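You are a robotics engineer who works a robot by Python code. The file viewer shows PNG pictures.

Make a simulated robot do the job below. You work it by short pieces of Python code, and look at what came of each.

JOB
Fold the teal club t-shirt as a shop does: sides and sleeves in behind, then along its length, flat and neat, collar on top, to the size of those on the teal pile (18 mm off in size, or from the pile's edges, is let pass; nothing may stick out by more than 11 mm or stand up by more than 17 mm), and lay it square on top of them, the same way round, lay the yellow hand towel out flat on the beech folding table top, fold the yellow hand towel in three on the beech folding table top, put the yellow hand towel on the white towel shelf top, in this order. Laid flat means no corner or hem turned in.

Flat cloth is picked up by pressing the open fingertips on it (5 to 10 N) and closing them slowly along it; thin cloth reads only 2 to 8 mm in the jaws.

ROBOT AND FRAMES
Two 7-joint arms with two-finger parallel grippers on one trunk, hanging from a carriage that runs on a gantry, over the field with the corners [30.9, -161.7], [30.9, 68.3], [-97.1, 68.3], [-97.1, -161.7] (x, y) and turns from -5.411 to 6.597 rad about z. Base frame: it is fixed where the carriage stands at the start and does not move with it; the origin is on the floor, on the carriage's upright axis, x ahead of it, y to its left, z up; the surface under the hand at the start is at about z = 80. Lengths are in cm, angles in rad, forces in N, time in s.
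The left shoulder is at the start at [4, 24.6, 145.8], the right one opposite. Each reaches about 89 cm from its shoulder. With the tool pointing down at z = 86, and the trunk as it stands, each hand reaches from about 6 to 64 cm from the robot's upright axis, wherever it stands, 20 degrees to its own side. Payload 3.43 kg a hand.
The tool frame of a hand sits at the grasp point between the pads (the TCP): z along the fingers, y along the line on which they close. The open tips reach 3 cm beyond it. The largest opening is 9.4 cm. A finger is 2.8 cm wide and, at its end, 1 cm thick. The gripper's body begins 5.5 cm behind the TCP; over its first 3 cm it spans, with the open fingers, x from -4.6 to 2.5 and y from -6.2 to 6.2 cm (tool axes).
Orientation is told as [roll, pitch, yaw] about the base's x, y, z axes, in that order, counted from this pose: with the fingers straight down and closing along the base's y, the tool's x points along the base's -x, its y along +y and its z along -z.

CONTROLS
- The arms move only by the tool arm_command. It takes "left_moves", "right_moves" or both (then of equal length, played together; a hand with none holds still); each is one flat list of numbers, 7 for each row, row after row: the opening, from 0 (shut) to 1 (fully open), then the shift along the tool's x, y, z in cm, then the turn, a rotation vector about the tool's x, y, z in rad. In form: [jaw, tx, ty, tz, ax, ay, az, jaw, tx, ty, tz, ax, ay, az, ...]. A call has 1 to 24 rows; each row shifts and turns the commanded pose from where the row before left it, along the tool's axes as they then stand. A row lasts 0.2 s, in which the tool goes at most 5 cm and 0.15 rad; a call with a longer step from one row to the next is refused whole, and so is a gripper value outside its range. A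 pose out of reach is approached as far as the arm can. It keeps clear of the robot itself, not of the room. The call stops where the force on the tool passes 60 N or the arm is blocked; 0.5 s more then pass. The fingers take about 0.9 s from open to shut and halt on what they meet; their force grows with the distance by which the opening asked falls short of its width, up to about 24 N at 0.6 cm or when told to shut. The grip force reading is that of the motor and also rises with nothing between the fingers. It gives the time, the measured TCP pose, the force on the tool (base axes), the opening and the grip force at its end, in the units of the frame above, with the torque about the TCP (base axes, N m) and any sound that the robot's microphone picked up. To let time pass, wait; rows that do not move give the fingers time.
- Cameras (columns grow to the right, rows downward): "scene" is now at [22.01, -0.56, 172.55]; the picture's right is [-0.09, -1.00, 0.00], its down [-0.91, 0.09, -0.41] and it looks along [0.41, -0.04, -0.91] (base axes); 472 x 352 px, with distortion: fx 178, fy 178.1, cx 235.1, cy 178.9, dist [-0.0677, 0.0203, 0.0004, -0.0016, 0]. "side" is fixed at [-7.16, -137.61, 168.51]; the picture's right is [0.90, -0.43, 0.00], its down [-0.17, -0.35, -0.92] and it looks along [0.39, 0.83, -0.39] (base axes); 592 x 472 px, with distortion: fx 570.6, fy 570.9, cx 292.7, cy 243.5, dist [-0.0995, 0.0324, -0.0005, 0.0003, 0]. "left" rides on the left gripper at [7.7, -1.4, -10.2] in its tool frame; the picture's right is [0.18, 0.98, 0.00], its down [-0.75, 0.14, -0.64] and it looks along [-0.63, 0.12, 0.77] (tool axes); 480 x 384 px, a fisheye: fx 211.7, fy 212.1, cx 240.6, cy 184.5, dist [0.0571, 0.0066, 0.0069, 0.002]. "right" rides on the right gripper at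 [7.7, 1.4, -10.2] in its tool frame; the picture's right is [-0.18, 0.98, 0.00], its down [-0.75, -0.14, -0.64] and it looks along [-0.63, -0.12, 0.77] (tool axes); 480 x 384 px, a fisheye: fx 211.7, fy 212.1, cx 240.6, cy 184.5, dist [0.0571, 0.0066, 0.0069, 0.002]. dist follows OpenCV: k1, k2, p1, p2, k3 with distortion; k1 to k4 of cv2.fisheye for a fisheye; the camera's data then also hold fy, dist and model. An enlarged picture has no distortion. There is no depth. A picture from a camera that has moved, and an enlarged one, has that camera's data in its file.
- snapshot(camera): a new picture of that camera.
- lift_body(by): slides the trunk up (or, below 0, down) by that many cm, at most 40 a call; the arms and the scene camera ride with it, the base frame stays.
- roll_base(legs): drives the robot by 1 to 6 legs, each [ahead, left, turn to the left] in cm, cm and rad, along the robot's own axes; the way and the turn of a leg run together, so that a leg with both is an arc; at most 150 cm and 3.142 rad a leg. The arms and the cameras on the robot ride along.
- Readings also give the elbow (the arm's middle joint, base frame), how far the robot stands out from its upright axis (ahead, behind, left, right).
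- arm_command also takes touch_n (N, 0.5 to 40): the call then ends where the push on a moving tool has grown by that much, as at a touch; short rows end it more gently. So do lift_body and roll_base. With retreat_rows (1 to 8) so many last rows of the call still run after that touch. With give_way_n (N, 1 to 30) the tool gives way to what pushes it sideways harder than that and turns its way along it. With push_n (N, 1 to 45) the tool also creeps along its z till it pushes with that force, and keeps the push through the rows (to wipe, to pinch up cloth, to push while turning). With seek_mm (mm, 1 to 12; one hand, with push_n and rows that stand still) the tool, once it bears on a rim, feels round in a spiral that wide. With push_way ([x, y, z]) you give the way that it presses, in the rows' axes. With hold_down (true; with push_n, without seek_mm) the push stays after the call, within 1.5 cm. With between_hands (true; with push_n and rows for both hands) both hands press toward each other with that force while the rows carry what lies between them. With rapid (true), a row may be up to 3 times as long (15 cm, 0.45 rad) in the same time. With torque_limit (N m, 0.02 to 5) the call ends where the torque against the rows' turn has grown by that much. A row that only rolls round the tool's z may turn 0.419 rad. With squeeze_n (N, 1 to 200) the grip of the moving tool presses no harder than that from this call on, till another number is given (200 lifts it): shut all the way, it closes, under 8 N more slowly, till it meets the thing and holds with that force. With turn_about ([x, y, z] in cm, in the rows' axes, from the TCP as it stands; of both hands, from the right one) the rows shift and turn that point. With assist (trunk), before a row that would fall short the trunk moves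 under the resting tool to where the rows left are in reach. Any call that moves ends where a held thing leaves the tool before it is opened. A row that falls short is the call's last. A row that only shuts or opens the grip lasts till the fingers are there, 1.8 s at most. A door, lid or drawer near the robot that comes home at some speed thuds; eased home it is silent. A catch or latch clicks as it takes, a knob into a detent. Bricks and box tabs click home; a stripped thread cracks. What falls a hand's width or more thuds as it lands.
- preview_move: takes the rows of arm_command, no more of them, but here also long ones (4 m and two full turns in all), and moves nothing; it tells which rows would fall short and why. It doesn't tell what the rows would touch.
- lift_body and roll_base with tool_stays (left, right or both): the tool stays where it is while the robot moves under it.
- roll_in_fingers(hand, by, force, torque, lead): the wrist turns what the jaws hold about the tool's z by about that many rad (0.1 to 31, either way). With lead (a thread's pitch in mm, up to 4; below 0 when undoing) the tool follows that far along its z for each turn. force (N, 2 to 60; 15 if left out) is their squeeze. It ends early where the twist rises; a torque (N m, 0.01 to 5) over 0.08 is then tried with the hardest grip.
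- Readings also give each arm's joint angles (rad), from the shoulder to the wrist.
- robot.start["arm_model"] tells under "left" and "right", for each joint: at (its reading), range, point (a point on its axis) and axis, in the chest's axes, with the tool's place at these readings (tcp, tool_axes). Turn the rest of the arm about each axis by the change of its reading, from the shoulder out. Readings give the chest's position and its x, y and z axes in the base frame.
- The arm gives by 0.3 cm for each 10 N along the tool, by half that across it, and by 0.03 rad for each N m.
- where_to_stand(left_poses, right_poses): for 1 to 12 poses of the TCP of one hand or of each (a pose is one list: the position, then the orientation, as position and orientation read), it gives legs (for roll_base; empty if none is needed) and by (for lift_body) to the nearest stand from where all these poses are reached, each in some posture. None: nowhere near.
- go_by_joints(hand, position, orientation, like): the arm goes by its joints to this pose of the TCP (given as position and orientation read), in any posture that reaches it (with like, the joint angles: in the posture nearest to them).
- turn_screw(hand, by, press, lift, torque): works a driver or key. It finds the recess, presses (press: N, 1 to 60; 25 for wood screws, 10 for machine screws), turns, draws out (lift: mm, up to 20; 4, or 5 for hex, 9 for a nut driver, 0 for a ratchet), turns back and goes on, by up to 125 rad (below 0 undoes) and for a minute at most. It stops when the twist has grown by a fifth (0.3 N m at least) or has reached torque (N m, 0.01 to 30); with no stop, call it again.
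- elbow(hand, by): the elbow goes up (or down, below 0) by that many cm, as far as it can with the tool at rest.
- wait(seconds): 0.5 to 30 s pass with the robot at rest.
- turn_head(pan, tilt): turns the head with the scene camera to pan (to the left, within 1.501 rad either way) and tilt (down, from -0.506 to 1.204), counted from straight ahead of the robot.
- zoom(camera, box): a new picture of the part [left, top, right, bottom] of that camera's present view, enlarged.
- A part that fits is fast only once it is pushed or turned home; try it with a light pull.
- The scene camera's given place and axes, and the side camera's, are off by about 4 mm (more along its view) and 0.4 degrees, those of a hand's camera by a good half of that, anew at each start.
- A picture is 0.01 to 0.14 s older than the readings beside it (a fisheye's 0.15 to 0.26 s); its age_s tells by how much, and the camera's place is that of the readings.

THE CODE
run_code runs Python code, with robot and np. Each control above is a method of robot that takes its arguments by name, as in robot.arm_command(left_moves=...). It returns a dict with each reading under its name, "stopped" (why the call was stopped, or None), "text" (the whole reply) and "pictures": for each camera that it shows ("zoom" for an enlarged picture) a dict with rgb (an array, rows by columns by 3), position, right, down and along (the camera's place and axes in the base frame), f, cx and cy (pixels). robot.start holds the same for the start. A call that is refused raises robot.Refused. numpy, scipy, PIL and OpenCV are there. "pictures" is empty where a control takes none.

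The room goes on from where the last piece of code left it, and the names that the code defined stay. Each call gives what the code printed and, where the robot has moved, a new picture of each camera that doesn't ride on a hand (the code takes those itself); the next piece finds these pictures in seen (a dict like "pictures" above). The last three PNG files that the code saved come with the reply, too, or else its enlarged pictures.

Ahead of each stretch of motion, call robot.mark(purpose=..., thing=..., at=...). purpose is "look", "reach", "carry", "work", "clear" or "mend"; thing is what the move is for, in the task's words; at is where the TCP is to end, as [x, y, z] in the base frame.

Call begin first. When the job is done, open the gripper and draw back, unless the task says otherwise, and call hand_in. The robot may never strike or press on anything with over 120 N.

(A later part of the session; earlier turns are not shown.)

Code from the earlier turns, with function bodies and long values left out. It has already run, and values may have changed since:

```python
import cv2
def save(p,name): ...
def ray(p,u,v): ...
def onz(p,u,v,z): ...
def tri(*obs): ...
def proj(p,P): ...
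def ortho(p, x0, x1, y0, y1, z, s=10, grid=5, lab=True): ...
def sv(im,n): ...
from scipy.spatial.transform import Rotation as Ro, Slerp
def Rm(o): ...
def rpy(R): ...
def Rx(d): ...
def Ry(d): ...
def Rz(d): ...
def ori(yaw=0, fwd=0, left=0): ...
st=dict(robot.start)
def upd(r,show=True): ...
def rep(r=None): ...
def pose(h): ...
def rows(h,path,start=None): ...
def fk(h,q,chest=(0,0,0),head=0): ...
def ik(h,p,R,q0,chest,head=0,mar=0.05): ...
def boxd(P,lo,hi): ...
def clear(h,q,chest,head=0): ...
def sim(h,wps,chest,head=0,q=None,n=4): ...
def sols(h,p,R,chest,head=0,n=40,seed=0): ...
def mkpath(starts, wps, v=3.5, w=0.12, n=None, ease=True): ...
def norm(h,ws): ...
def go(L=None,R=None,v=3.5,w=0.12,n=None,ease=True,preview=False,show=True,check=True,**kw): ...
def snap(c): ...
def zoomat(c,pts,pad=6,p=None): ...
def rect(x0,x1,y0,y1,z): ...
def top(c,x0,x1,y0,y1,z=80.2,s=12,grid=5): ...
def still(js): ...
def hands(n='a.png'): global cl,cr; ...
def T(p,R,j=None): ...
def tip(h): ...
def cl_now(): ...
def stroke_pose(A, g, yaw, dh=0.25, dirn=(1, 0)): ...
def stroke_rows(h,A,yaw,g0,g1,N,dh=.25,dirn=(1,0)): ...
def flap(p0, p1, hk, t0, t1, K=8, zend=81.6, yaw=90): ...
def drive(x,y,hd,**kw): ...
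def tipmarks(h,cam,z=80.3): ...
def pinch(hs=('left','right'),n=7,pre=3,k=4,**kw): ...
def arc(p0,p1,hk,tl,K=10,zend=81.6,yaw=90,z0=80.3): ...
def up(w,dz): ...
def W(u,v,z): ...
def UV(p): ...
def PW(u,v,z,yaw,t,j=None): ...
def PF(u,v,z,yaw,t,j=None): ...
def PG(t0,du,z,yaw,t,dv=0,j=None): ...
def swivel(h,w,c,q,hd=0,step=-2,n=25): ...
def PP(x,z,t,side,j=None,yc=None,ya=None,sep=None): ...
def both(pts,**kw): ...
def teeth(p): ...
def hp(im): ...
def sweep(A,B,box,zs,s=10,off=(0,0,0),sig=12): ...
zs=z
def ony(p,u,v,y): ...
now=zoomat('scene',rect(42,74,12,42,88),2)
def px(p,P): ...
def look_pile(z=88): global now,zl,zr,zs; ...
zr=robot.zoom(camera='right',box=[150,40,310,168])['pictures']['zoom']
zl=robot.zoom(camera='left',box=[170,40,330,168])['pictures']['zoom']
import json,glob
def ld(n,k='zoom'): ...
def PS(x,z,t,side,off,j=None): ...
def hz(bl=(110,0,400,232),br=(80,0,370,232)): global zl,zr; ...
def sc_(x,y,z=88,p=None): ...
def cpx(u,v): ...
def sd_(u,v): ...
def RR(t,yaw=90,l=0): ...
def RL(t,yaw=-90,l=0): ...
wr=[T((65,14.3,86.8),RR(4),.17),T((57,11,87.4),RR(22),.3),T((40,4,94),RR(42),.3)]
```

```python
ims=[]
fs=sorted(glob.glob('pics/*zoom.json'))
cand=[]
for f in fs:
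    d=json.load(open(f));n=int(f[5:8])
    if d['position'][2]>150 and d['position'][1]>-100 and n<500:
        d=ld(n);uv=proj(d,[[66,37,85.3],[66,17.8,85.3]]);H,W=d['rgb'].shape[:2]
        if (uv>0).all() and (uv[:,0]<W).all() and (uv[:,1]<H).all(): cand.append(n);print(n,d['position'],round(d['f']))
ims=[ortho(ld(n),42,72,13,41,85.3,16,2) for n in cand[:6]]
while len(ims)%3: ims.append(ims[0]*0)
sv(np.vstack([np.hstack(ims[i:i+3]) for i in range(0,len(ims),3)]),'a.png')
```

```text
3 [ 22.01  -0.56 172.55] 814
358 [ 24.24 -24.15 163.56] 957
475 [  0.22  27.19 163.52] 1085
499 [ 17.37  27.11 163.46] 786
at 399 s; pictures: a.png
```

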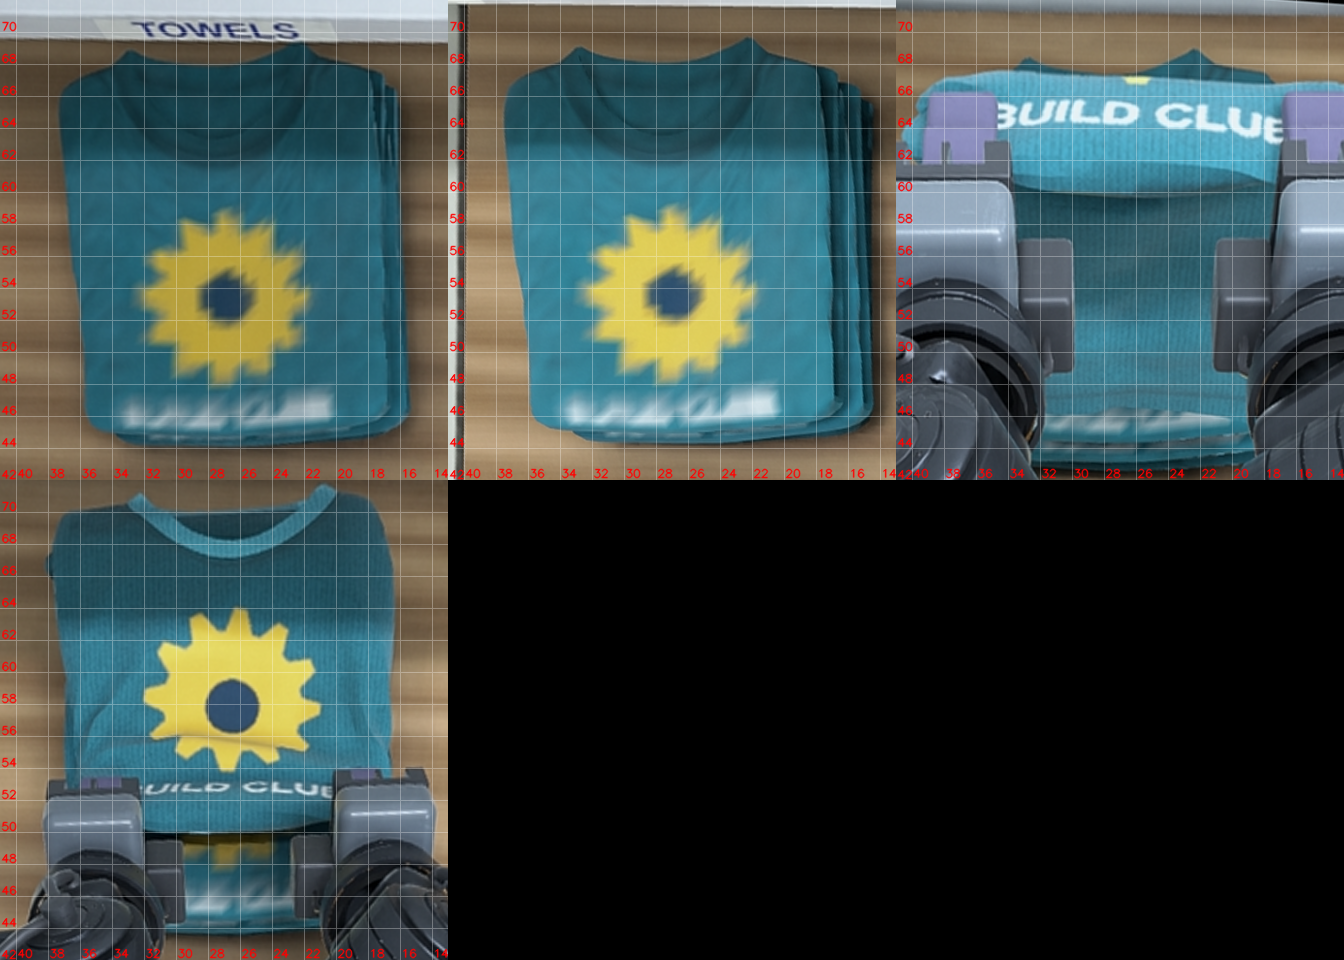

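```python
wr=[T((57,10.5,87.8),RR(30),.1),T((68.5,13.2,86.8),RR(22),0),T((71.7,14.6,86.8),RR(27),0),T((71.9,18.4,86.75),RR(27),0)]
sim('right',wr,st['chest position'],st['robot x, y, heading'][2])
robot.mark(purpose="mend",thing="teal club t-shirt",at=[67.8,18.9,89.5])
go(R=wr,v=2.8,show=False)
go(R=[T((70.4,18.7,86.65),RR(19),0),T((68.3,18.9,86.55),RR(9),0)],n=8,touch_n=7,show=False)
print(tip('right'))
go(R=[T((71.2,18.2,86.8),RR(24),0),T((70.5,14.2,86.9),RR(22),0),T((66,13,86.9),RR(14),.2),T((60.6,12.8,86.7),RR(3),.3)],v=2,w=.1)
look_pile()
```

```text
r [55.5 10.4 90.4] err 0.0/0.0 q [ 0.08  0.09 -0.26  1.7   0.05 -1.24 -1.37] el [ 11.   1. 103.] clr shelf,wall,table [ 6.4 17.  11.5]
r [67.4 13.2 89.6] err 0.0/0.0 q [ 0.53 -0.01 -0.24  1.09 -0.1  -1.23 -1.27] el [ 25.   4. 109.] clr shelf,wall,table [ 5.   3.9 11.6]
r [70.3 14.5 89.5] err 0.0/0.0 q [ 0.61  0.01 -0.34  0.96 -0.14 -1.08 -1.14] el [ 27.   4. 111.] clr shelf,wall,table [ 4.9  1.7 11. ]
r [70.5 18.3 89.4] err 0.0/0.0 q [ 0.67 -0.02 -0.44  0.88 -0.16 -1.05 -1.02] el [ 29.   5. 112.] clr shelf,wall,table [ 4.2  1.5 10.9]
[68.25784586 18.96693243 86.62693465]
l p [39.39, 32.92, 95.42] o [ 1.04 -0.   -1.53] F [1.3, 2.2, 1.0] w 0.0 g 19.0 el [8.3, 59.1, 103.6]
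r p [60.46, 12.75, 89.63] o [-0.05  0.    1.61] F [-0.6, -1.4, 1.0] w 2.69 g 0.2 el [23.9, 6.2, 108.3]
t 407.4 base [1.19, 27.41, 0.009] chest [1.25, 27.41, 136.75]
at 407 s; pictures: scene, side, b.png, c.png
```

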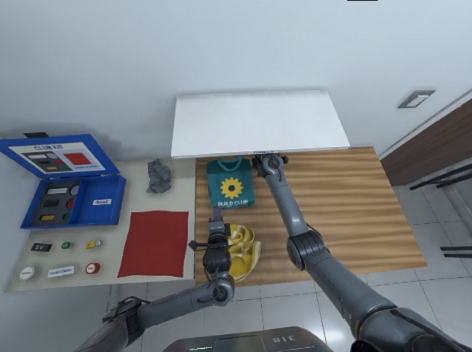

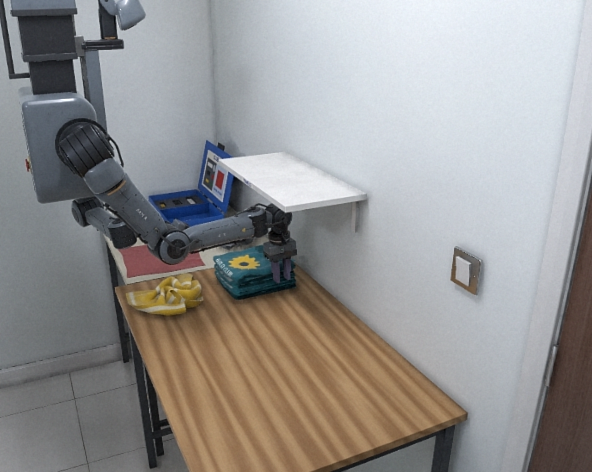

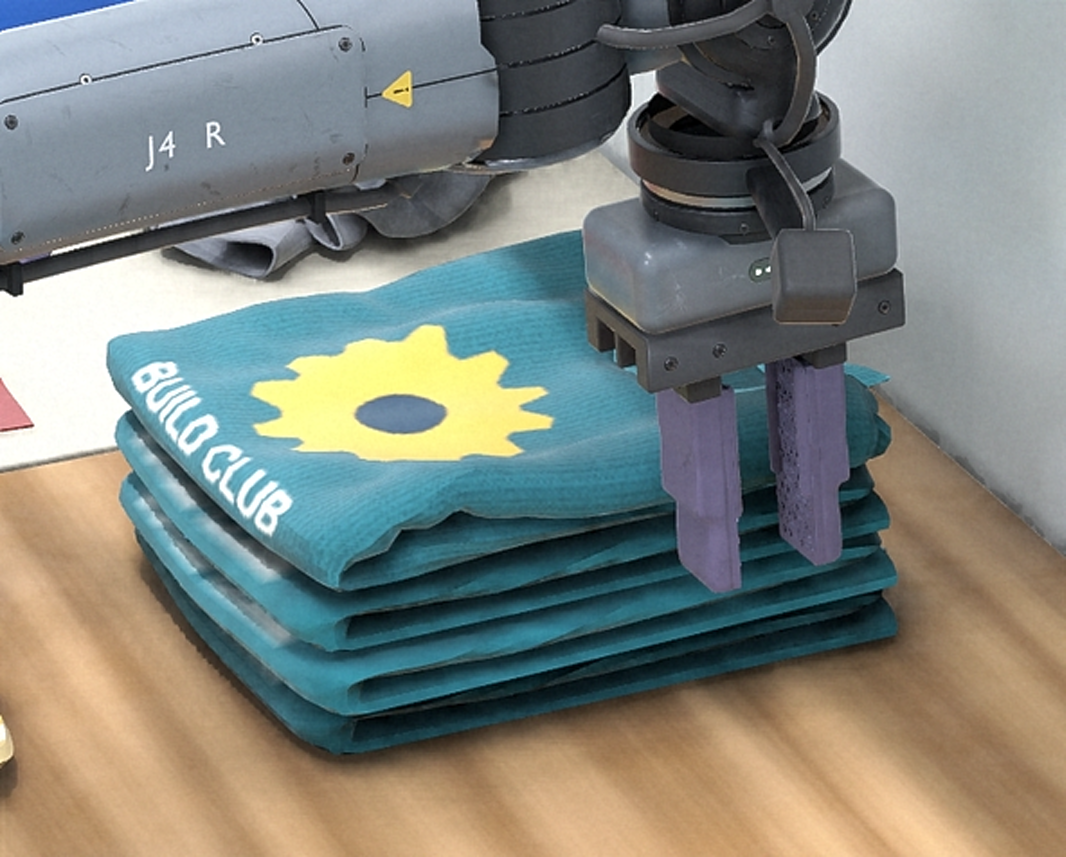

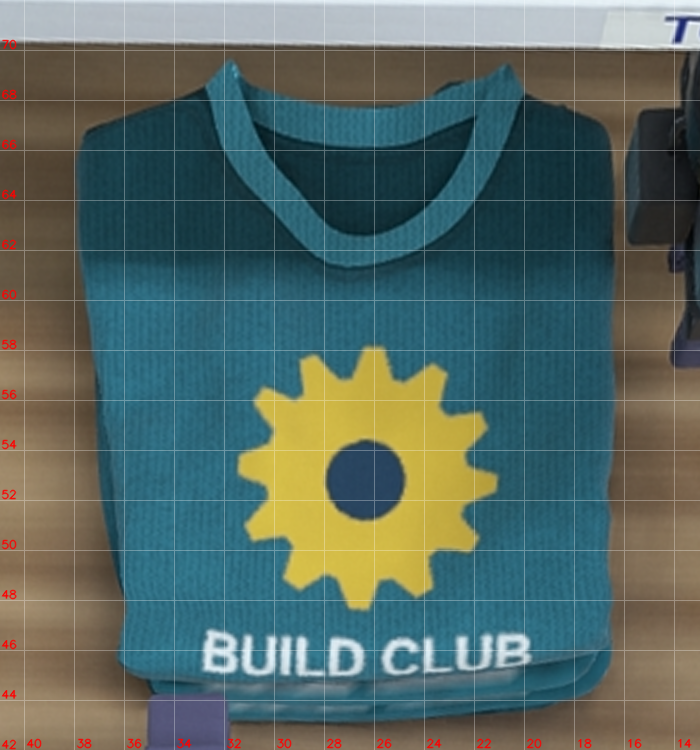

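```python
wl=[T((49,39.5,91),RL(40),.1),T((56,40.6,88),RL(22),.3),T((63,40.2,86.65),RL(4),.3)]
wr=[T((56,11,87.4),RR(20),.3),T((47,7,90.5),RR(34),.3),T((40,4,94),RR(42),.3)]
sim('left',wl,st['chest position'],st['robot x, y, heading'][2],n=6)
robot.mark(purpose="work",thing="teal club t-shirt",at=[62.9,38.0,89.6])
go(L=wl,R=wr,v=2.8,w=.11,show=False)
cl_now()
go(L=[T((63.1,37.95,86.6),RL(3),.3)],n=5,touch_n=8,show=False)
print(tip('left'))
robot.mark(purpose="clear",thing="teal club t-shirt",at=[53,43,91])
go(L=[T((62.9,40.6,86.7),RL(4),.3),T((55,43,88),RL(24),.3)],v=2.2,w=.1)
hz(bl=(60,40,340,264),br=(150,80,350,240))
look_pile()
```

```text
l [47.1 39.4 93.3] err 0.0/0.0 q [ 0.09  0.37 -0.88  1.95  0.81 -1.19 -1.41] el [ 10.  62. 105.] clr shelf,wall,table [13.3 26.9 12.3]
l [54.9 40.6 90.8] err 0.0/0.0 q [ 0.19  0.06 -0.42  1.62  0.23 -1.42 -1.34] el [ 14.  53. 104.] clr shelf,wall,table [ 4.3 16.3 12.9]
l [62.8 40.2 89.6] err 0.0/0.0 q [ 0.58 -0.11 -0.2   1.02 -0.03 -1.54 -1.28] el [ 26.  48. 110.] clr shelf,wall,table [ 3.5  5.6 13.1]
left clear shelf,wall,table (3.5, 5.6, 13.7) [0.592, -0.14, -0.223, 0.995, 0.267, -1.534, -1.548]
right clear shelf,wall,table (16.6, 36.5, 15.7) [-0.595, -0.035, 0.016, 2.347, -0.051, -1.023, -1.588]
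[63.10730803 37.90683085 86.58471625]
l p [53.84, 43.01, 90.8] o [ 0.42 -0.   -1.52] F [0.7, 0.9, 1.0] w 2.79 g 0.2 el [12.1, 52.7, 103.5]
r p [37.98, 3.93, 96.28] o [-0.73  0.    1.61] F [0.3, -0.9, -0.6] w 2.69 g 0.0 el [-10.8, 3.8, 106.9]
t 414.2 base [1.19, 27.41, 0.009] chest [1.27, 27.41, 136.73]
at 414 s; pictures: scene, side, a.png, b.png, c.png
```

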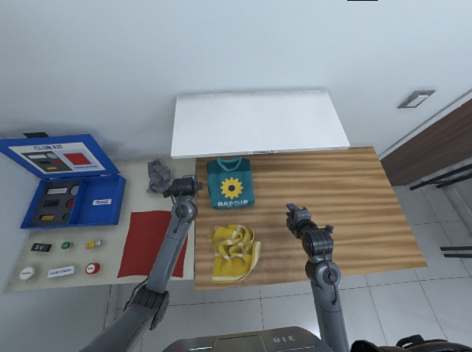

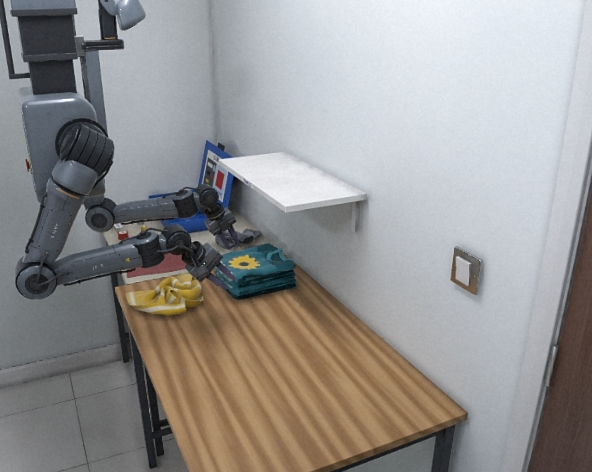

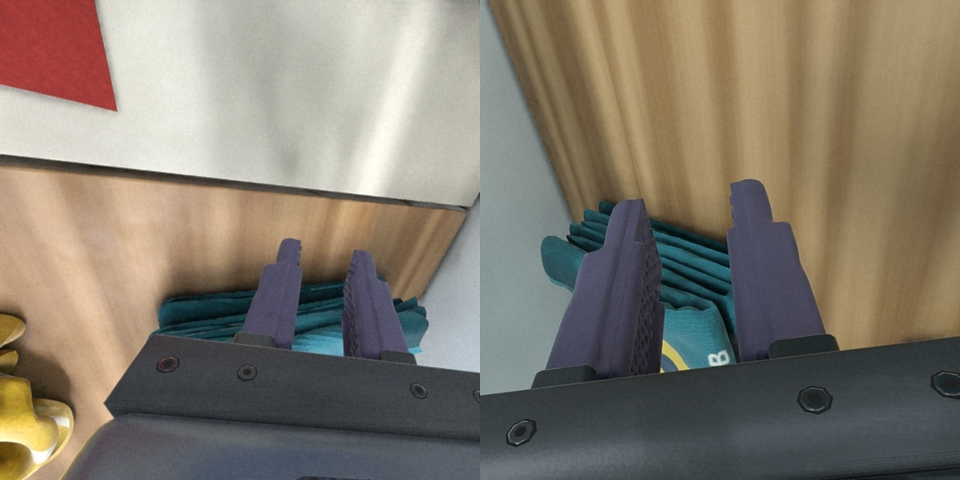

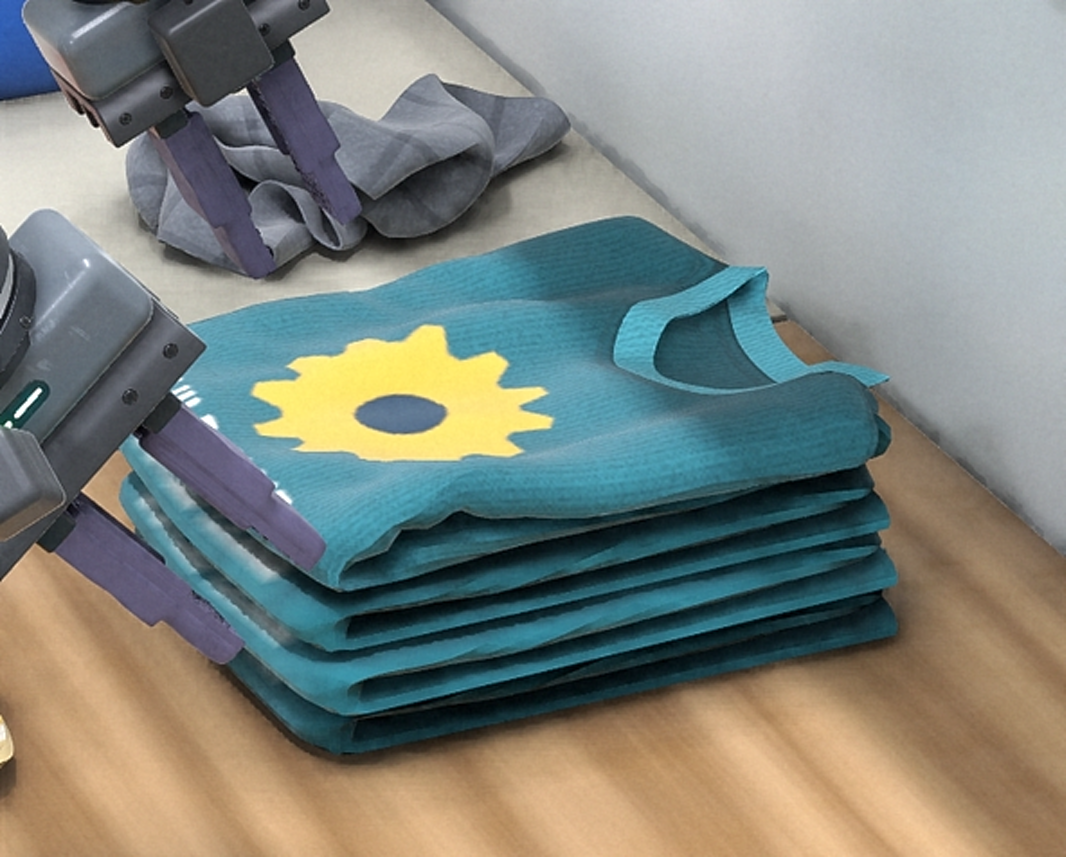

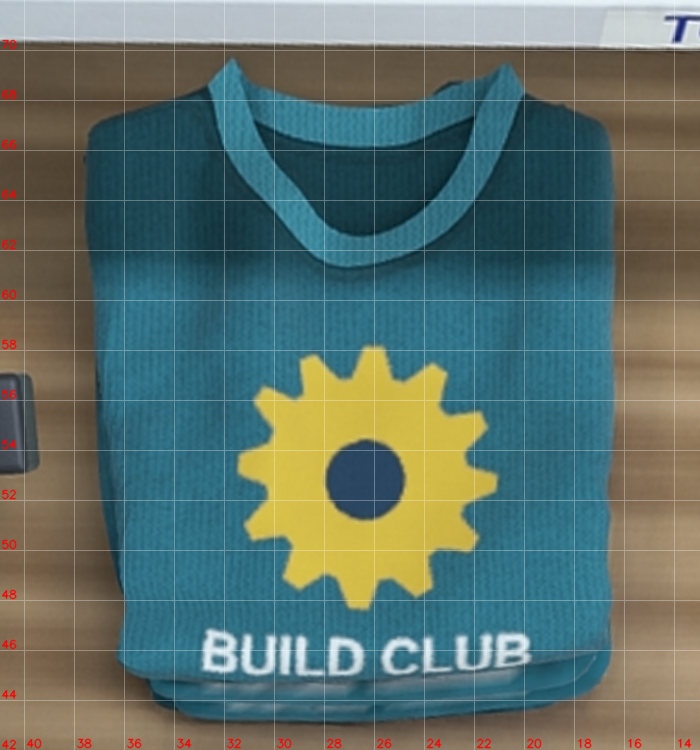

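```python
SHIRT_REF=now;SHIRT_SIDE=zs
tw=zoomat('scene',rect(10,42,12,44,83),2)
sv(ortho(tw,10,42,12,44,82,28,2),'c.png')
ts=zoomat('side',rect(12,40,14,42,80)+rect(12,40,14,42,89),2)
sv(cv2.resize(ts['rgb'],None,fx=1.8,fy=1.8,interpolation=cv2.INTER_CUBIC),'b.png')
hands('a.png')
```

```text
at 414 s; pictures: c.png, b.png, a.png
```

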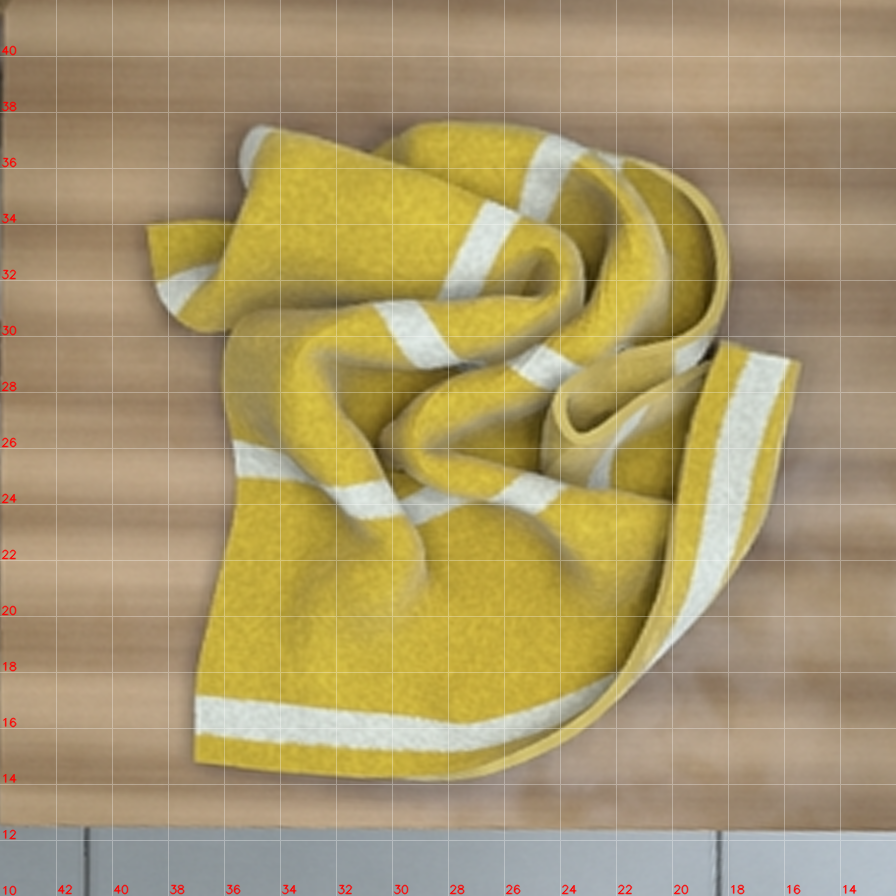

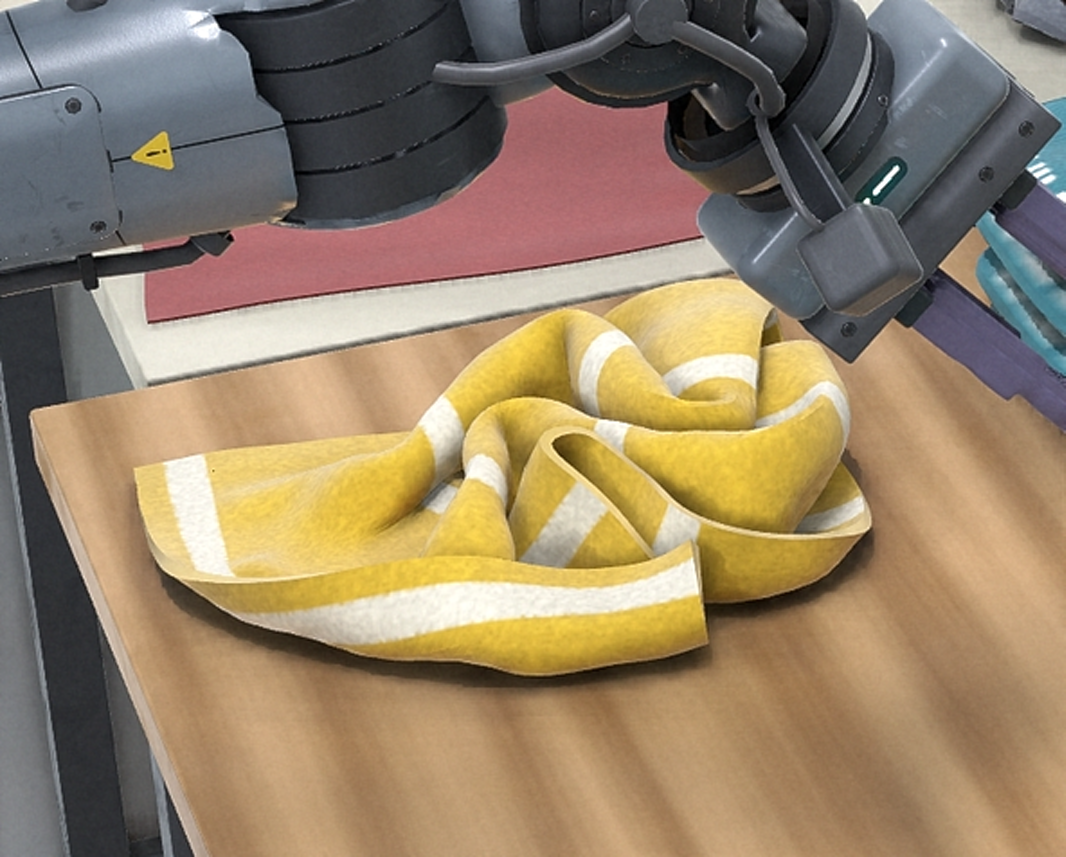

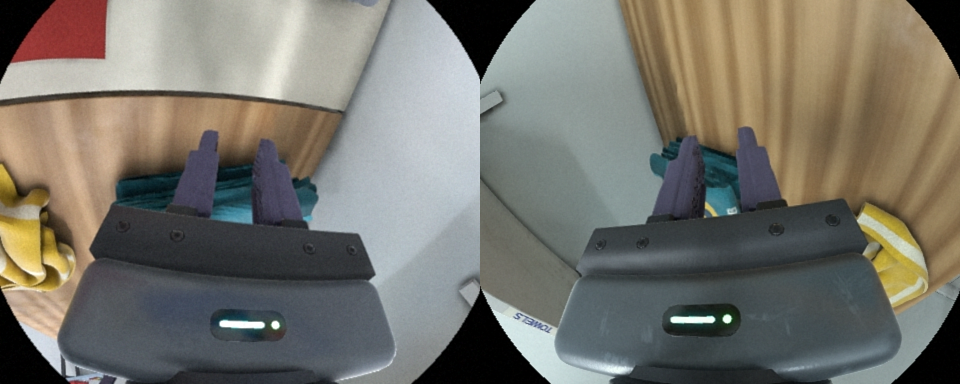

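```python
def tpx(u,v): 
    a,b=px(tw,[42-v/28,44-u/28,82]);return (tw,a,b)
def tsd(u,v): return (ts,u/1.8,v/1.8)
for nm,a,b in [('A',(195,762),(136,468)),('A stripe',(197,697),(205,454)),('B',(719,341),(694,541)),('B stripe0',(750,351),(697,562)),('B stripe1',(790,361),(700,597)),('loop top',(568,436),(552,432)),('fold inner',(712,335),(715,528))]:
    print(nm,tri(tpx(*a),tsd(*b)))
# hem top edge: scene points against the side curve
curve=np.array([(694,541),(660,556),(620,566),(580,568),(520,562),(450,557),(400,560),(330,571),(260,578),(200,575),(165,560),(145,510)])
from scipy.interpolate import interp1d
cc=interp1d(np.arange(len(curve)),curve,axis=0)(np.linspace(0,len(curve)-1,300))
for a in [(705,375),(690,415),(680,460),(672,520),(662,580),(640,640),(600,700),(540,745),(460,775),(330,776)]:
    best=min((tri(tpx(*a),tsd(*b)) for b in cc),key=lambda t:t[1][0]);print(a,best)
am=robot.start['arm_model'];print(np.round(am['right']['range'],2).tolist(),np.round(am['left']['range'],2).tolist())
print(st['right_joint angles'],st['left_joint angles'])
print([k for k in st.keys()])
```

```text
A (array([14.27, 37.36, 79.82]), [0.3, 0.3])
A stripe (array([16.66, 37.27, 79.89]), [0.29, 0.29])
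B (array([29.48, 18.45, 82.75]), [0.29, 0.29])
B stripe0 (array([29.19, 17.33, 82.57]), [0.23, 0.23])
B stripe1 (array([28.86, 15.84, 82.08]), [0.24, 0.24])
loop top (array([26.13, 23.87, 85.  ]), [0.19, 0.19])
fold inner (array([29.96, 18.67, 82.95]), [0.01, 0.01])
(705, 375) (array([28.58, 18.86, 82.36]), [0.0, 0.0])
(690, 415) (array([27.19, 19.35, 81.93]), [0.01, 0.01])
(680, 460) (array([25.56, 19.71, 81.96]), [0.01, 0.01])
(672, 520) (array([23.42, 20.05, 82.54]), [0.01, 0.01])
(662, 580) (array([21.31, 20.44, 83.  ]), [0.0, 0.0])
(640, 640) (array([19.17, 21.21, 82.87]), [0.01, 0.01])
(600, 700) (array([17.02, 22.59, 82.32]), [0.0, 0.0])
(540, 745) (array([15.35, 24.7 , 81.53]), [0.0, 0.0])
(460, 775) (array([14.16, 27.58, 80.58]), [0.0, 0.0])
(330, 776) (array([13.92, 32.41, 78.75]), [0.0, 0.0])
[[-1.15, 2.97], [-0.4, 2.57], [-2.57, 2.57], [0.03, 2.51], [-1.47, 1.47], [-2.01, 2.01], [-3.0, 3.0]] [[-1.15, 2.97], [-0.4, 2.57], [-2.57, 2.57], [0.03, 2.51], [-1.47, 1.47], [-2.01, 2.01], [-3.0, 3.0]]
[-0.593, -0.035, 0.017, 2.349, -0.052, -1.026, -1.587] [0.129, 0.051, -0.384, 1.682, 0.407, -1.384, -1.557]
['stopped', 'text', 'time', 'left_position', 'left_orientation', 'left_ft_force', 'left_ft_torque', 'left_width', 'left_grip_force', 'left_joint angles', 'left_elbow', 'right_position', 'right_orientation', 'right_ft_force', 'right_ft_torque', 'right_width', 'right_grip_force', 'right_joint angles', 'right_elbow', 'trunk travel left (down, up)', 'robot x, y, heading', 'stands out', 'chest position', 'chest axes', 'head pan, tilt', 'pictures', 'arm_model', "left joints allow a turn about the tool's z of", "right joints allow a turn about the tool's z of", 'left_mean force', 'right_mean force', 'left hand out of reach, approached as far as the arm can', 'right hand out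 of reach, approached as far as the arm can', 'cut short', 'stopped in row 9 (right hand)', 'stopped in row 7 (left hand)']
at 414 s; pictures: none, as the robot has not moved
```

```python
def lean_dir(R,d,t):
    d=np.array([d[0],d[1],0.]);d/=np.linalg.norm(d);ax=np.cross([0,0,-1.],d)
    return Ro.from_rotvec(ax*np.radians(t)).as_matrix()@R
uh=np.array([.27,.963,0])
RB=lean_dir(ori(164.3),-uh,25)
print(RB.round(2),st['trunk travel left (down, up)'],st['stands out'])
ch=[-14,24,136.8]
RA=ori(-90)
sim('left',[T((47,43,95),RL(35),.4)],st['chest position'],0)
qL=sim('left',[T((25,38,92),ori(-90,15),.4),T((15.8,35,85),RA,.4),T((15.8,35,80.4),RA,.4)],ch,0)
qR=sim('right',[T((28,12,93),lean_dir(ori(130),-uh,15),.6),T((26.3,19,87),RB,.7),T((25.5,17.5,82.5),RB,.7)],ch,0)
print('lift')
ch2=[-14,24,156.8]
sim('left',[T((20,37,112),ori(-90,10),0),T((30,37,135),ori(-90,45),0)],ch2,0,q=qL)
sim('right',[T((24,14,112),ori(125,10),0),T((30,12,135),ori(90,45),0)],ch2,0,q=qR)
```

```text
[[ 0.96 -0.25 -0.11]
 [-0.27 -0.87 -0.41]
 [ 0.    0.42 -0.91]] [-60.1, 18.0] [56.0, 19.0, 31.0, 35.0]
l [45.3 42.9 97.5] err 0.0/0.0 q [ 0.05  0.5  -0.74  2.14  0.51 -1.41 -1.17] el [  9.  66. 106.] clr shelf,wall,table [ 5.7 20.  14. ]
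l [24.2 38.  94.9] err 0.0/0.0 q [-0.08  0.28 -0.55  2.14  0.35 -1.71 -1.3 ] el [-10.  56. 104.] clr shelf,wall,table [18.6 36.  14. ]
l [15.8 35.  88. ] err 0.0/0.0 q [-0.21  0.21 -0.58  2.05  0.28 -1.76 -1.24] el [-15.  54. 104.] clr shelf,wall,table [27.3 47.4 12.2]
l [15.8 35.  83.4] err 0.0/0.0 q [-0.25  0.16 -0.53  1.93  0.19 -1.63 -1.21] el [-16.  53. 103.] clr shelf,wall,table [31.4 52.1  7.6]
r [28.2 12.7 95.9] err 4.3/4.3 q [ 0.18  0.11 -0.55  1.77 -0.   -1.96 -1.76] el [ -1.  -3. 104.] clr shelf,wall,table [17.5 39.1 16.4]
r [26.6 20.2 89.7] err 3.1/4.2 q [ 0.33 -0.01 -0.8   1.4  -0.   -1.96 -2.13] el [  3.   2. 105.] clr shelf,wall,table [17.8 37.2  9.5]
r [25.8 18.7 85.2] err 0.1/2.4 q [ 0.3   0.01 -0.81  1.38 -0.   -1.96 -2.12] el [  2.   1. 105.] clr shelf,wall,table [20.4 37.5  6.9]
lift
l [ 19.5  37.  115. ] err 0.0/0.0 q [-0.18  0.24 -0.51  2.22  0.12 -1.79 -1.13] el [-13.  55. 124.] clr shelf,wall,table [25.4 49.9 30.3]
l [ 27.9  37.  137.1] err 0.8/0.8 q [ 0.05 -0.35 -0.06  2.46 -1.15 -1.91 -0.63] el [ -5.  37. 125.] clr shelf,wall,table [25.9 46.2 40.5]
r [ 23.5  14.  115. ] err 0.0/0.0 q [-0.04  0.19 -0.57  2.08  0.17 -1.81 -1.75] el [ -9.  -5. 123.] clr shelf,wall,table [15.3 39.9 30.2]
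r [ 27.9  12.  137.1] err 0.2/0.2 q [ 1.47  0.63 -2.03  2.46  1.42 -1.95 -1.01] el [ 19. -18. 153.] clr shelf,wall,table [23.7 46.7 40.1]
at 414 s; pictures: none, as the robot has not moved
```

```python
rng=np.random.default_rng(0)
def sols(h,w,ch,hd=0,n=25):
    lo,hi=np.array(am[h]['range']).T;out=[]
    for i in range(n):
        q,e=ik(h,w[0],w[1],lo+(hi-lo)*rng.uniform(.1,.9,7),ch,hd)
        if e<.1: out.append((fk(h,q,ch,hd)[2][3].round(0).tolist(),q.round(2).tolist()))
    return sorted(out,key=lambda t:t[0][2])
wB=T((25.5,17.5,81.5),RB,.7)
for ch in([-14,24,136.8],[-14,32,136.8],[-8,30,145.8]):
    s=sols('right',wB,ch,n=14);print(ch,len(s))
    for x in s[::max(1,len(s)//5)]: print('  ',x)
```

```text
[-14, 24, 136.8] 5
   ([1.0, 3.0, 105.0], [0.27, -0.04, -0.68, 1.34, -0.33, -1.94, -1.89])
   ([2.0, 1.0, 105.0], [0.3, 0.01, -0.81, 1.35, -0.02, -1.93, -2.11])
   ([21.0, 8.0, 124.0], [1.24, -0.16, -2.13, 1.05, -1.42, -0.05, 0.02])
   ([21.0, 8.0, 124.0], [1.24, -0.16, -2.13, 1.05, -1.42, -0.05, 0.02])
   ([21.0, 11.0, 130.0], [1.42, -0.31, -2.52, 1.18, -1.1, 0.3, 0.24])
[-14, 32, 136.8] 4
   ([-1.0, 6.0, 104.0], [0.18, 0.1, -0.58, 1.5, -0.33, -1.94, -2.01])
   ([-1.0, 7.0, 104.0], [0.17, 0.04, -0.47, 1.47, -0.59, -1.96, -1.84])
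   ([22.0, 7.0, 125.0], [1.25, 0.08, -2.08, 1.27, -1.42, -0.17, 0.0])
   ([23.0, 13.0, 131.0], [1.48, -0.11, -2.52, 1.38, -1.06, 0.17, 0.22])
[-8, 30, 145.8] 6
   ([4.0, 4.0, 113.0], [0.15, 0.1, -0.67, 1.29, -0.63, -1.73, -1.6])
   ([3.0, 3.0, 113.0], [0.15, 0.15, -0.87, 1.35, 0.11, -1.72, -2.16])
   ([8.0, 7.0, 114.0], [0.27, -0.0, -0.56, 1.04, -1.42, -1.73, -0.91])
   ([22.0, 7.0, 124.0], [0.92, 0.04, -1.89, 1.04, -1.42, -0.49, -0.11])
   ([23.0, 8.0, 126.0], [0.97, 0.02, -2.01, 1.07, -1.37, -0.39, -0.06])
   ([24.0, 8.0, 127.0], [1.02, -0.01, -2.1, 1.09, -1.32, -0.3, -0.02])
at 414 s; pictures: none, as the robot has not moved
```

```python
robot.mark(purpose="reach",thing="yellow hand towel",at=[15.8,35.2,88])
drive(-11,27.4,0.0)
upd(robot.lift_body(by=11))
print(tip('left'),tip('right'))
wl=[T((27,38,95),ori(-90,12),.42),T((15.9,35.3,83.5),RA,.42)]
wr=[T((28,12,97),lean_dir(ori(128,15),-uh,10),.55),T((26.6,19.2,87.5),RB,.7)]
go(L=wl,R=wr,preview=True);
```

```text
l p [41.69, 42.47, 90.78] o [ 0.42  0.   -1.53] F [-0.4, 1.2, 1.1] w 2.79 g 0.1 el [0.1, 52.6, 103.5]
r p [25.44, 3.52, 96.28] o [-0.73  0.    1.61] F [0.8, 1.1, -1.0] w 2.69 g 0.0 el [-23.3, 3.8, 106.9]
t 415.9 base [-10.63, 27.42, 0.004] chest [-11.06, 27.33, 136.73]
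l p [41.63, 42.44, 101.69] o [ 0.42  0.   -1.53] F [-0.6, 2.6, 0.4] w 2.79 g 0.0 el [0.0, 52.6, 114.5]
r p [25.39, 3.53, 107.19] o [-0.73  0.    1.61] F [0.7, -0.9, -0.9] w 2.69 g 0.1 el [-23.3, 3.8, 117.9]
t 417.8 base [-10.67, 27.42, 0.004] chest [-11.11, 27.34, 147.69]
[42.83865961 42.48691509 98.94465104] [ 27.38936936   3.60041424 104.95447679]
PREVIEW 16 every row is in reach
at 418 s; pictures: scene, side
```

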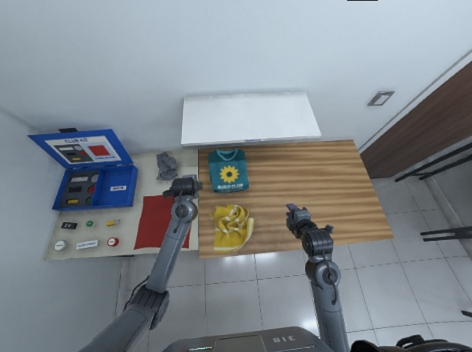

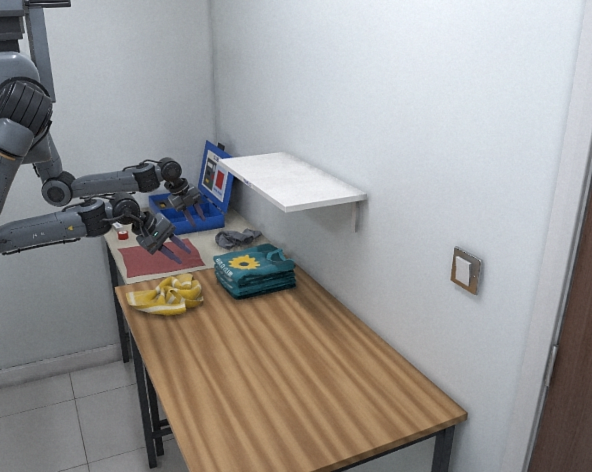

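```python
go(L=wl,R=wr,v=3.2,w=.13)
hz(bl=(120,20,380,228),br=(80,20,340,228))
z2=zoomat('side',rect(18,34,13,24,80)+rect(18,34,13,24,90),2);save(z2,'b.png')
print(st['right_joint angles'],st['left_joint angles'])
```

```text
l p [16.0, 35.39, 86.63] o [ 0.    0.   -1.57] F [-0.3, 1.0, 0.0] w 3.94 g 0.1 el [-13.6, 53.3, 114.3]
r p [26.94, 20.38, 90.31] o [0.44 0.   2.87] F [0.6, -1.1, 0.8] w 6.6 g 0.0 el [3.6, 3.6, 115.4]
t 422.0 base [-10.67, 27.42, 0.004] chest [-11.11, 27.33, 147.75]
[0.255, 0.045, -0.838, 1.292, 0.031, -1.815, -2.122] [-0.262, 0.094, -0.635, 1.684, 0.489, -1.393, -1.419]
at 422 s; pictures: scene, side, a.png, b.png
```

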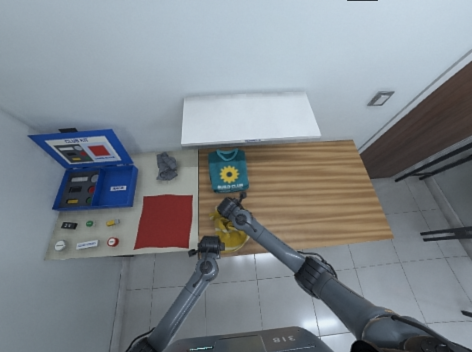

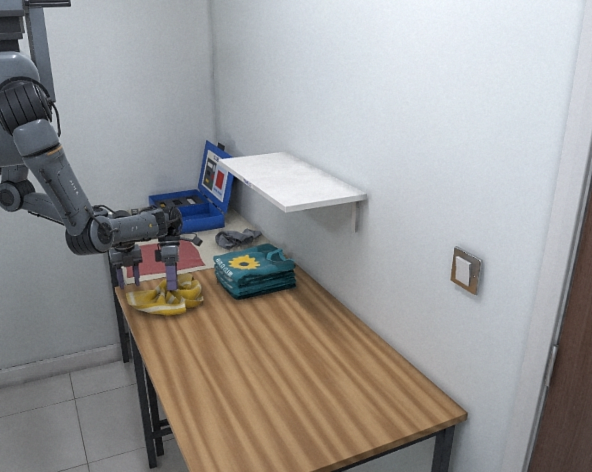

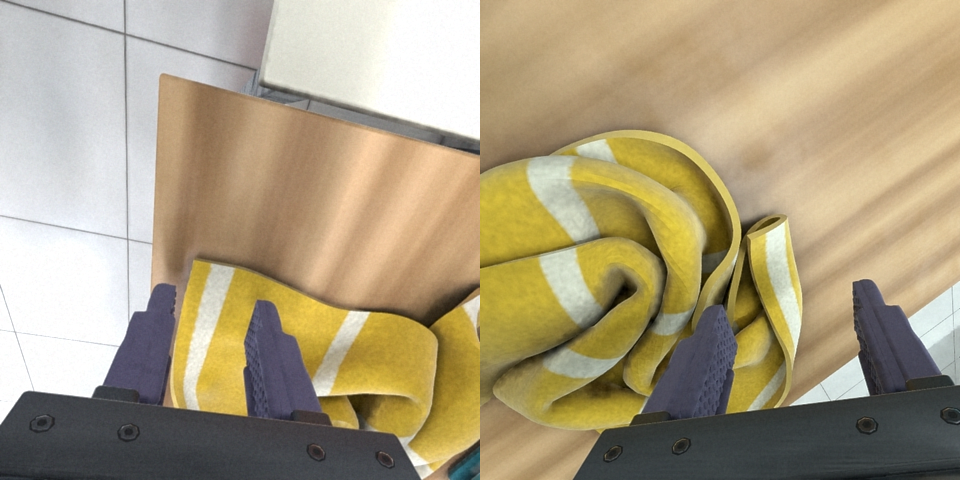

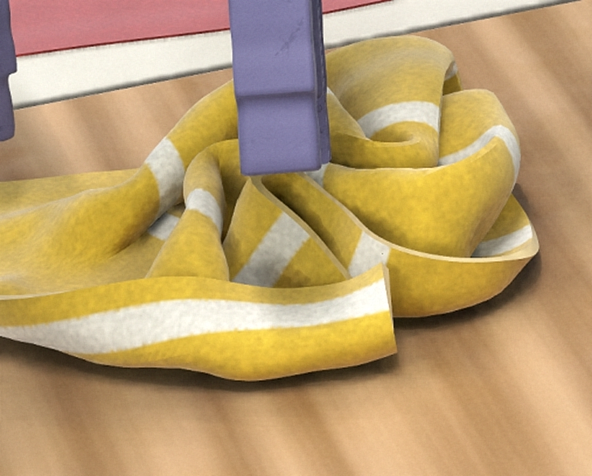

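```python
z3=robot.zoom(camera='right',box=[185,115,275,215])['pictures']['zoom']
sv(cv2.resize(z3['rgb'],None,fx=1.8,fy=1.8,interpolation=cv2.INTER_CUBIC),'a.png');print(z3['rgb'].shape,z3['position'])
print('A left cam',onz(zl,194,259,80.4).round(2),onz(zl,181,330,80.4).round(2),onz(zl,236,266,80.4).round(2),'table edge',onz(zl,154,230,80).round(2),onz(zl,160,74,80).round(2),tipmarks('left',zl,80.3))
sv(ortho(z3,20,33,12,25,82,50,1),'c.png')
```

```text
(480, 480, 3) [ 35.16  21.23 100.08]
A left cam [14.41 36.75 80.4 ] [14.19 31.68 80.4 ] [16.91 36.79 80.4 ] table edge [12.  37.8 80. ] [11.98 44.08 80.  ] [[13.92, 35.22], [18.85, 35.22]]
at 422 s; pictures: a.png, c.png
```

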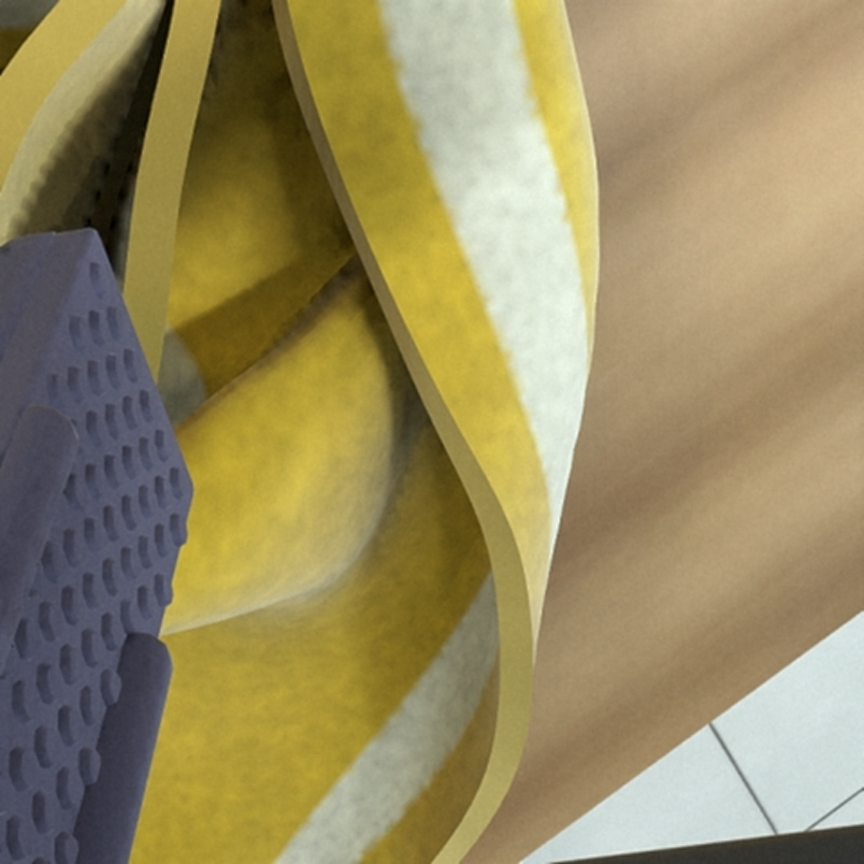

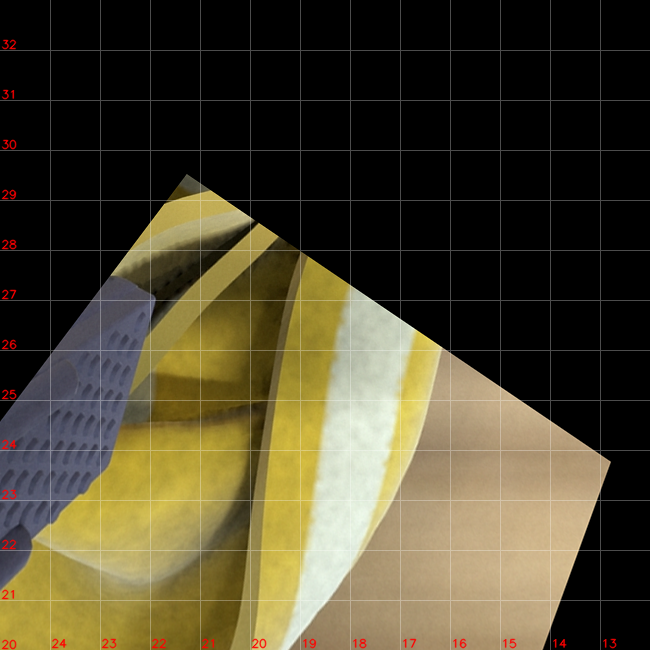

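```python
uh=np.array([.22,.975,0]);RB=lean_dir(ori(167.3),-uh,34)
cb=RB[:,1]*np.sign(RB[:,1]@uh);print(cb)
def PB(P,g): return T(np.array(P,float)-cb*g/2,RB,g/9.4)
H=np.array([25.9,19.5,0])
wr=[PB(H+uh*1.6+[0,0,84.2],5.5),PB(H+uh*.65+[0,0,81.5],5.5),PB(H-uh*.8+[0,0,81.35],5.5)]
RA=lean_dir(ori(-90),(-1,0),2)
wl=[T((16.05,35.2,82.4),RA,.41),T((16.05,35.2,81.3),RA,.41),T((16.05,35.2,80.8),RA,.41)]
robot.mark(purpose="reach",thing="yellow hand towel",at=[25.6,18.1,85.4])
go(L=wl,R=wr,v=1.0,w=.06,touch_n=10)
print(st['right_joint angles'])
hz(bl=(120,20,380,228),br=(120,20,340,196))
z2=zoomat('side',rect(18,34,13,24,80)+rect(18,34,13,24,90),2);save(z2,'b.png')
```

```text
[ 0.18221612  0.80876486 -0.55919288]
l p [16.15, 35.19, 83.75] o [-0.03  0.   -1.57] F [-0.6, 1.6, 1.4] w 3.94 g 0.1 el [-12.9, 51.3, 114.2]
r p [25.63, 18.11, 85.34] o [0.6  0.   2.91] F [1.3, -0.5, -0.5] w 5.51 g 0.1 el [5.2, 4.6, 116.0]
t 425.4 base [-10.67, 27.42, 0.004] chest [-11.11, 27.34, 147.75]
[0.314, 0.021, -0.951, 1.045, 0.002, -1.754, -2.058]
at 425 s; pictures: scene, side, a.png, b.png
```

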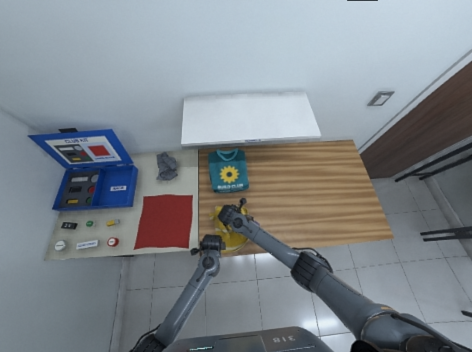

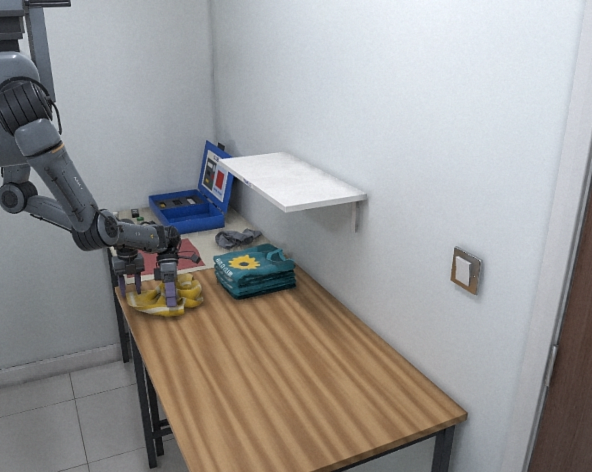

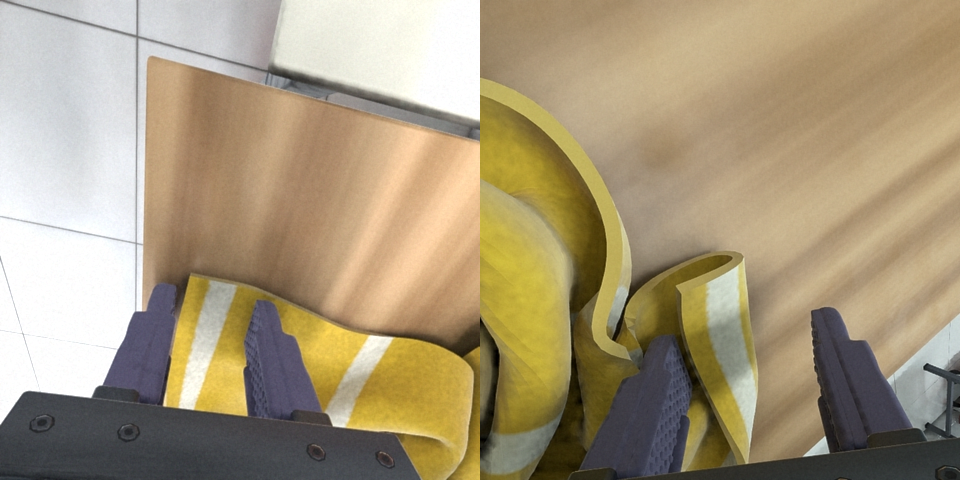

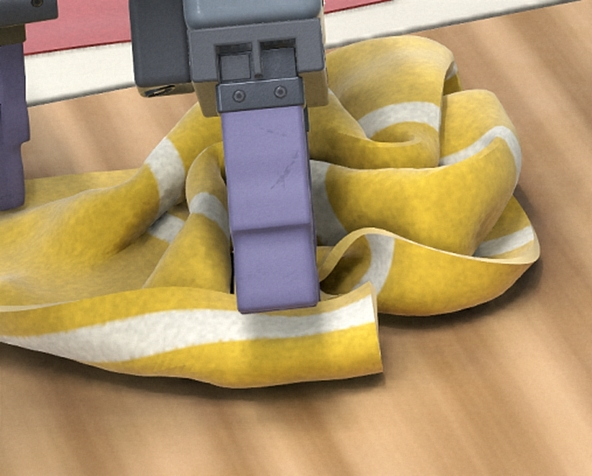

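```python
z3=robot.zoom(camera='right',box=[175,100,285,210])['pictures']['zoom']
im=cv2.resize(z3['rgb'],None,fx=1.8,fy=1.8,interpolation=cv2.INTER_CUBIC);sv(im,'a.png')
print('B',tri((zr,680-480,290),(z2,374,282)),'fold',tri((zr,741-480,256),(z2,381,352)))
p,R=pose('right');print('lower tip',p+3*R[:,2]+cb*2.75)
```

```text
B (array([28.8 , 17.66, 82.37]), [0.27, 0.27]) fold (array([28.02, 14.33, 81.25]), [0.21, 0.21])
lower tip [25.75004869 18.69631987 81.31777407]
at 425 s; pictures: a.png
```

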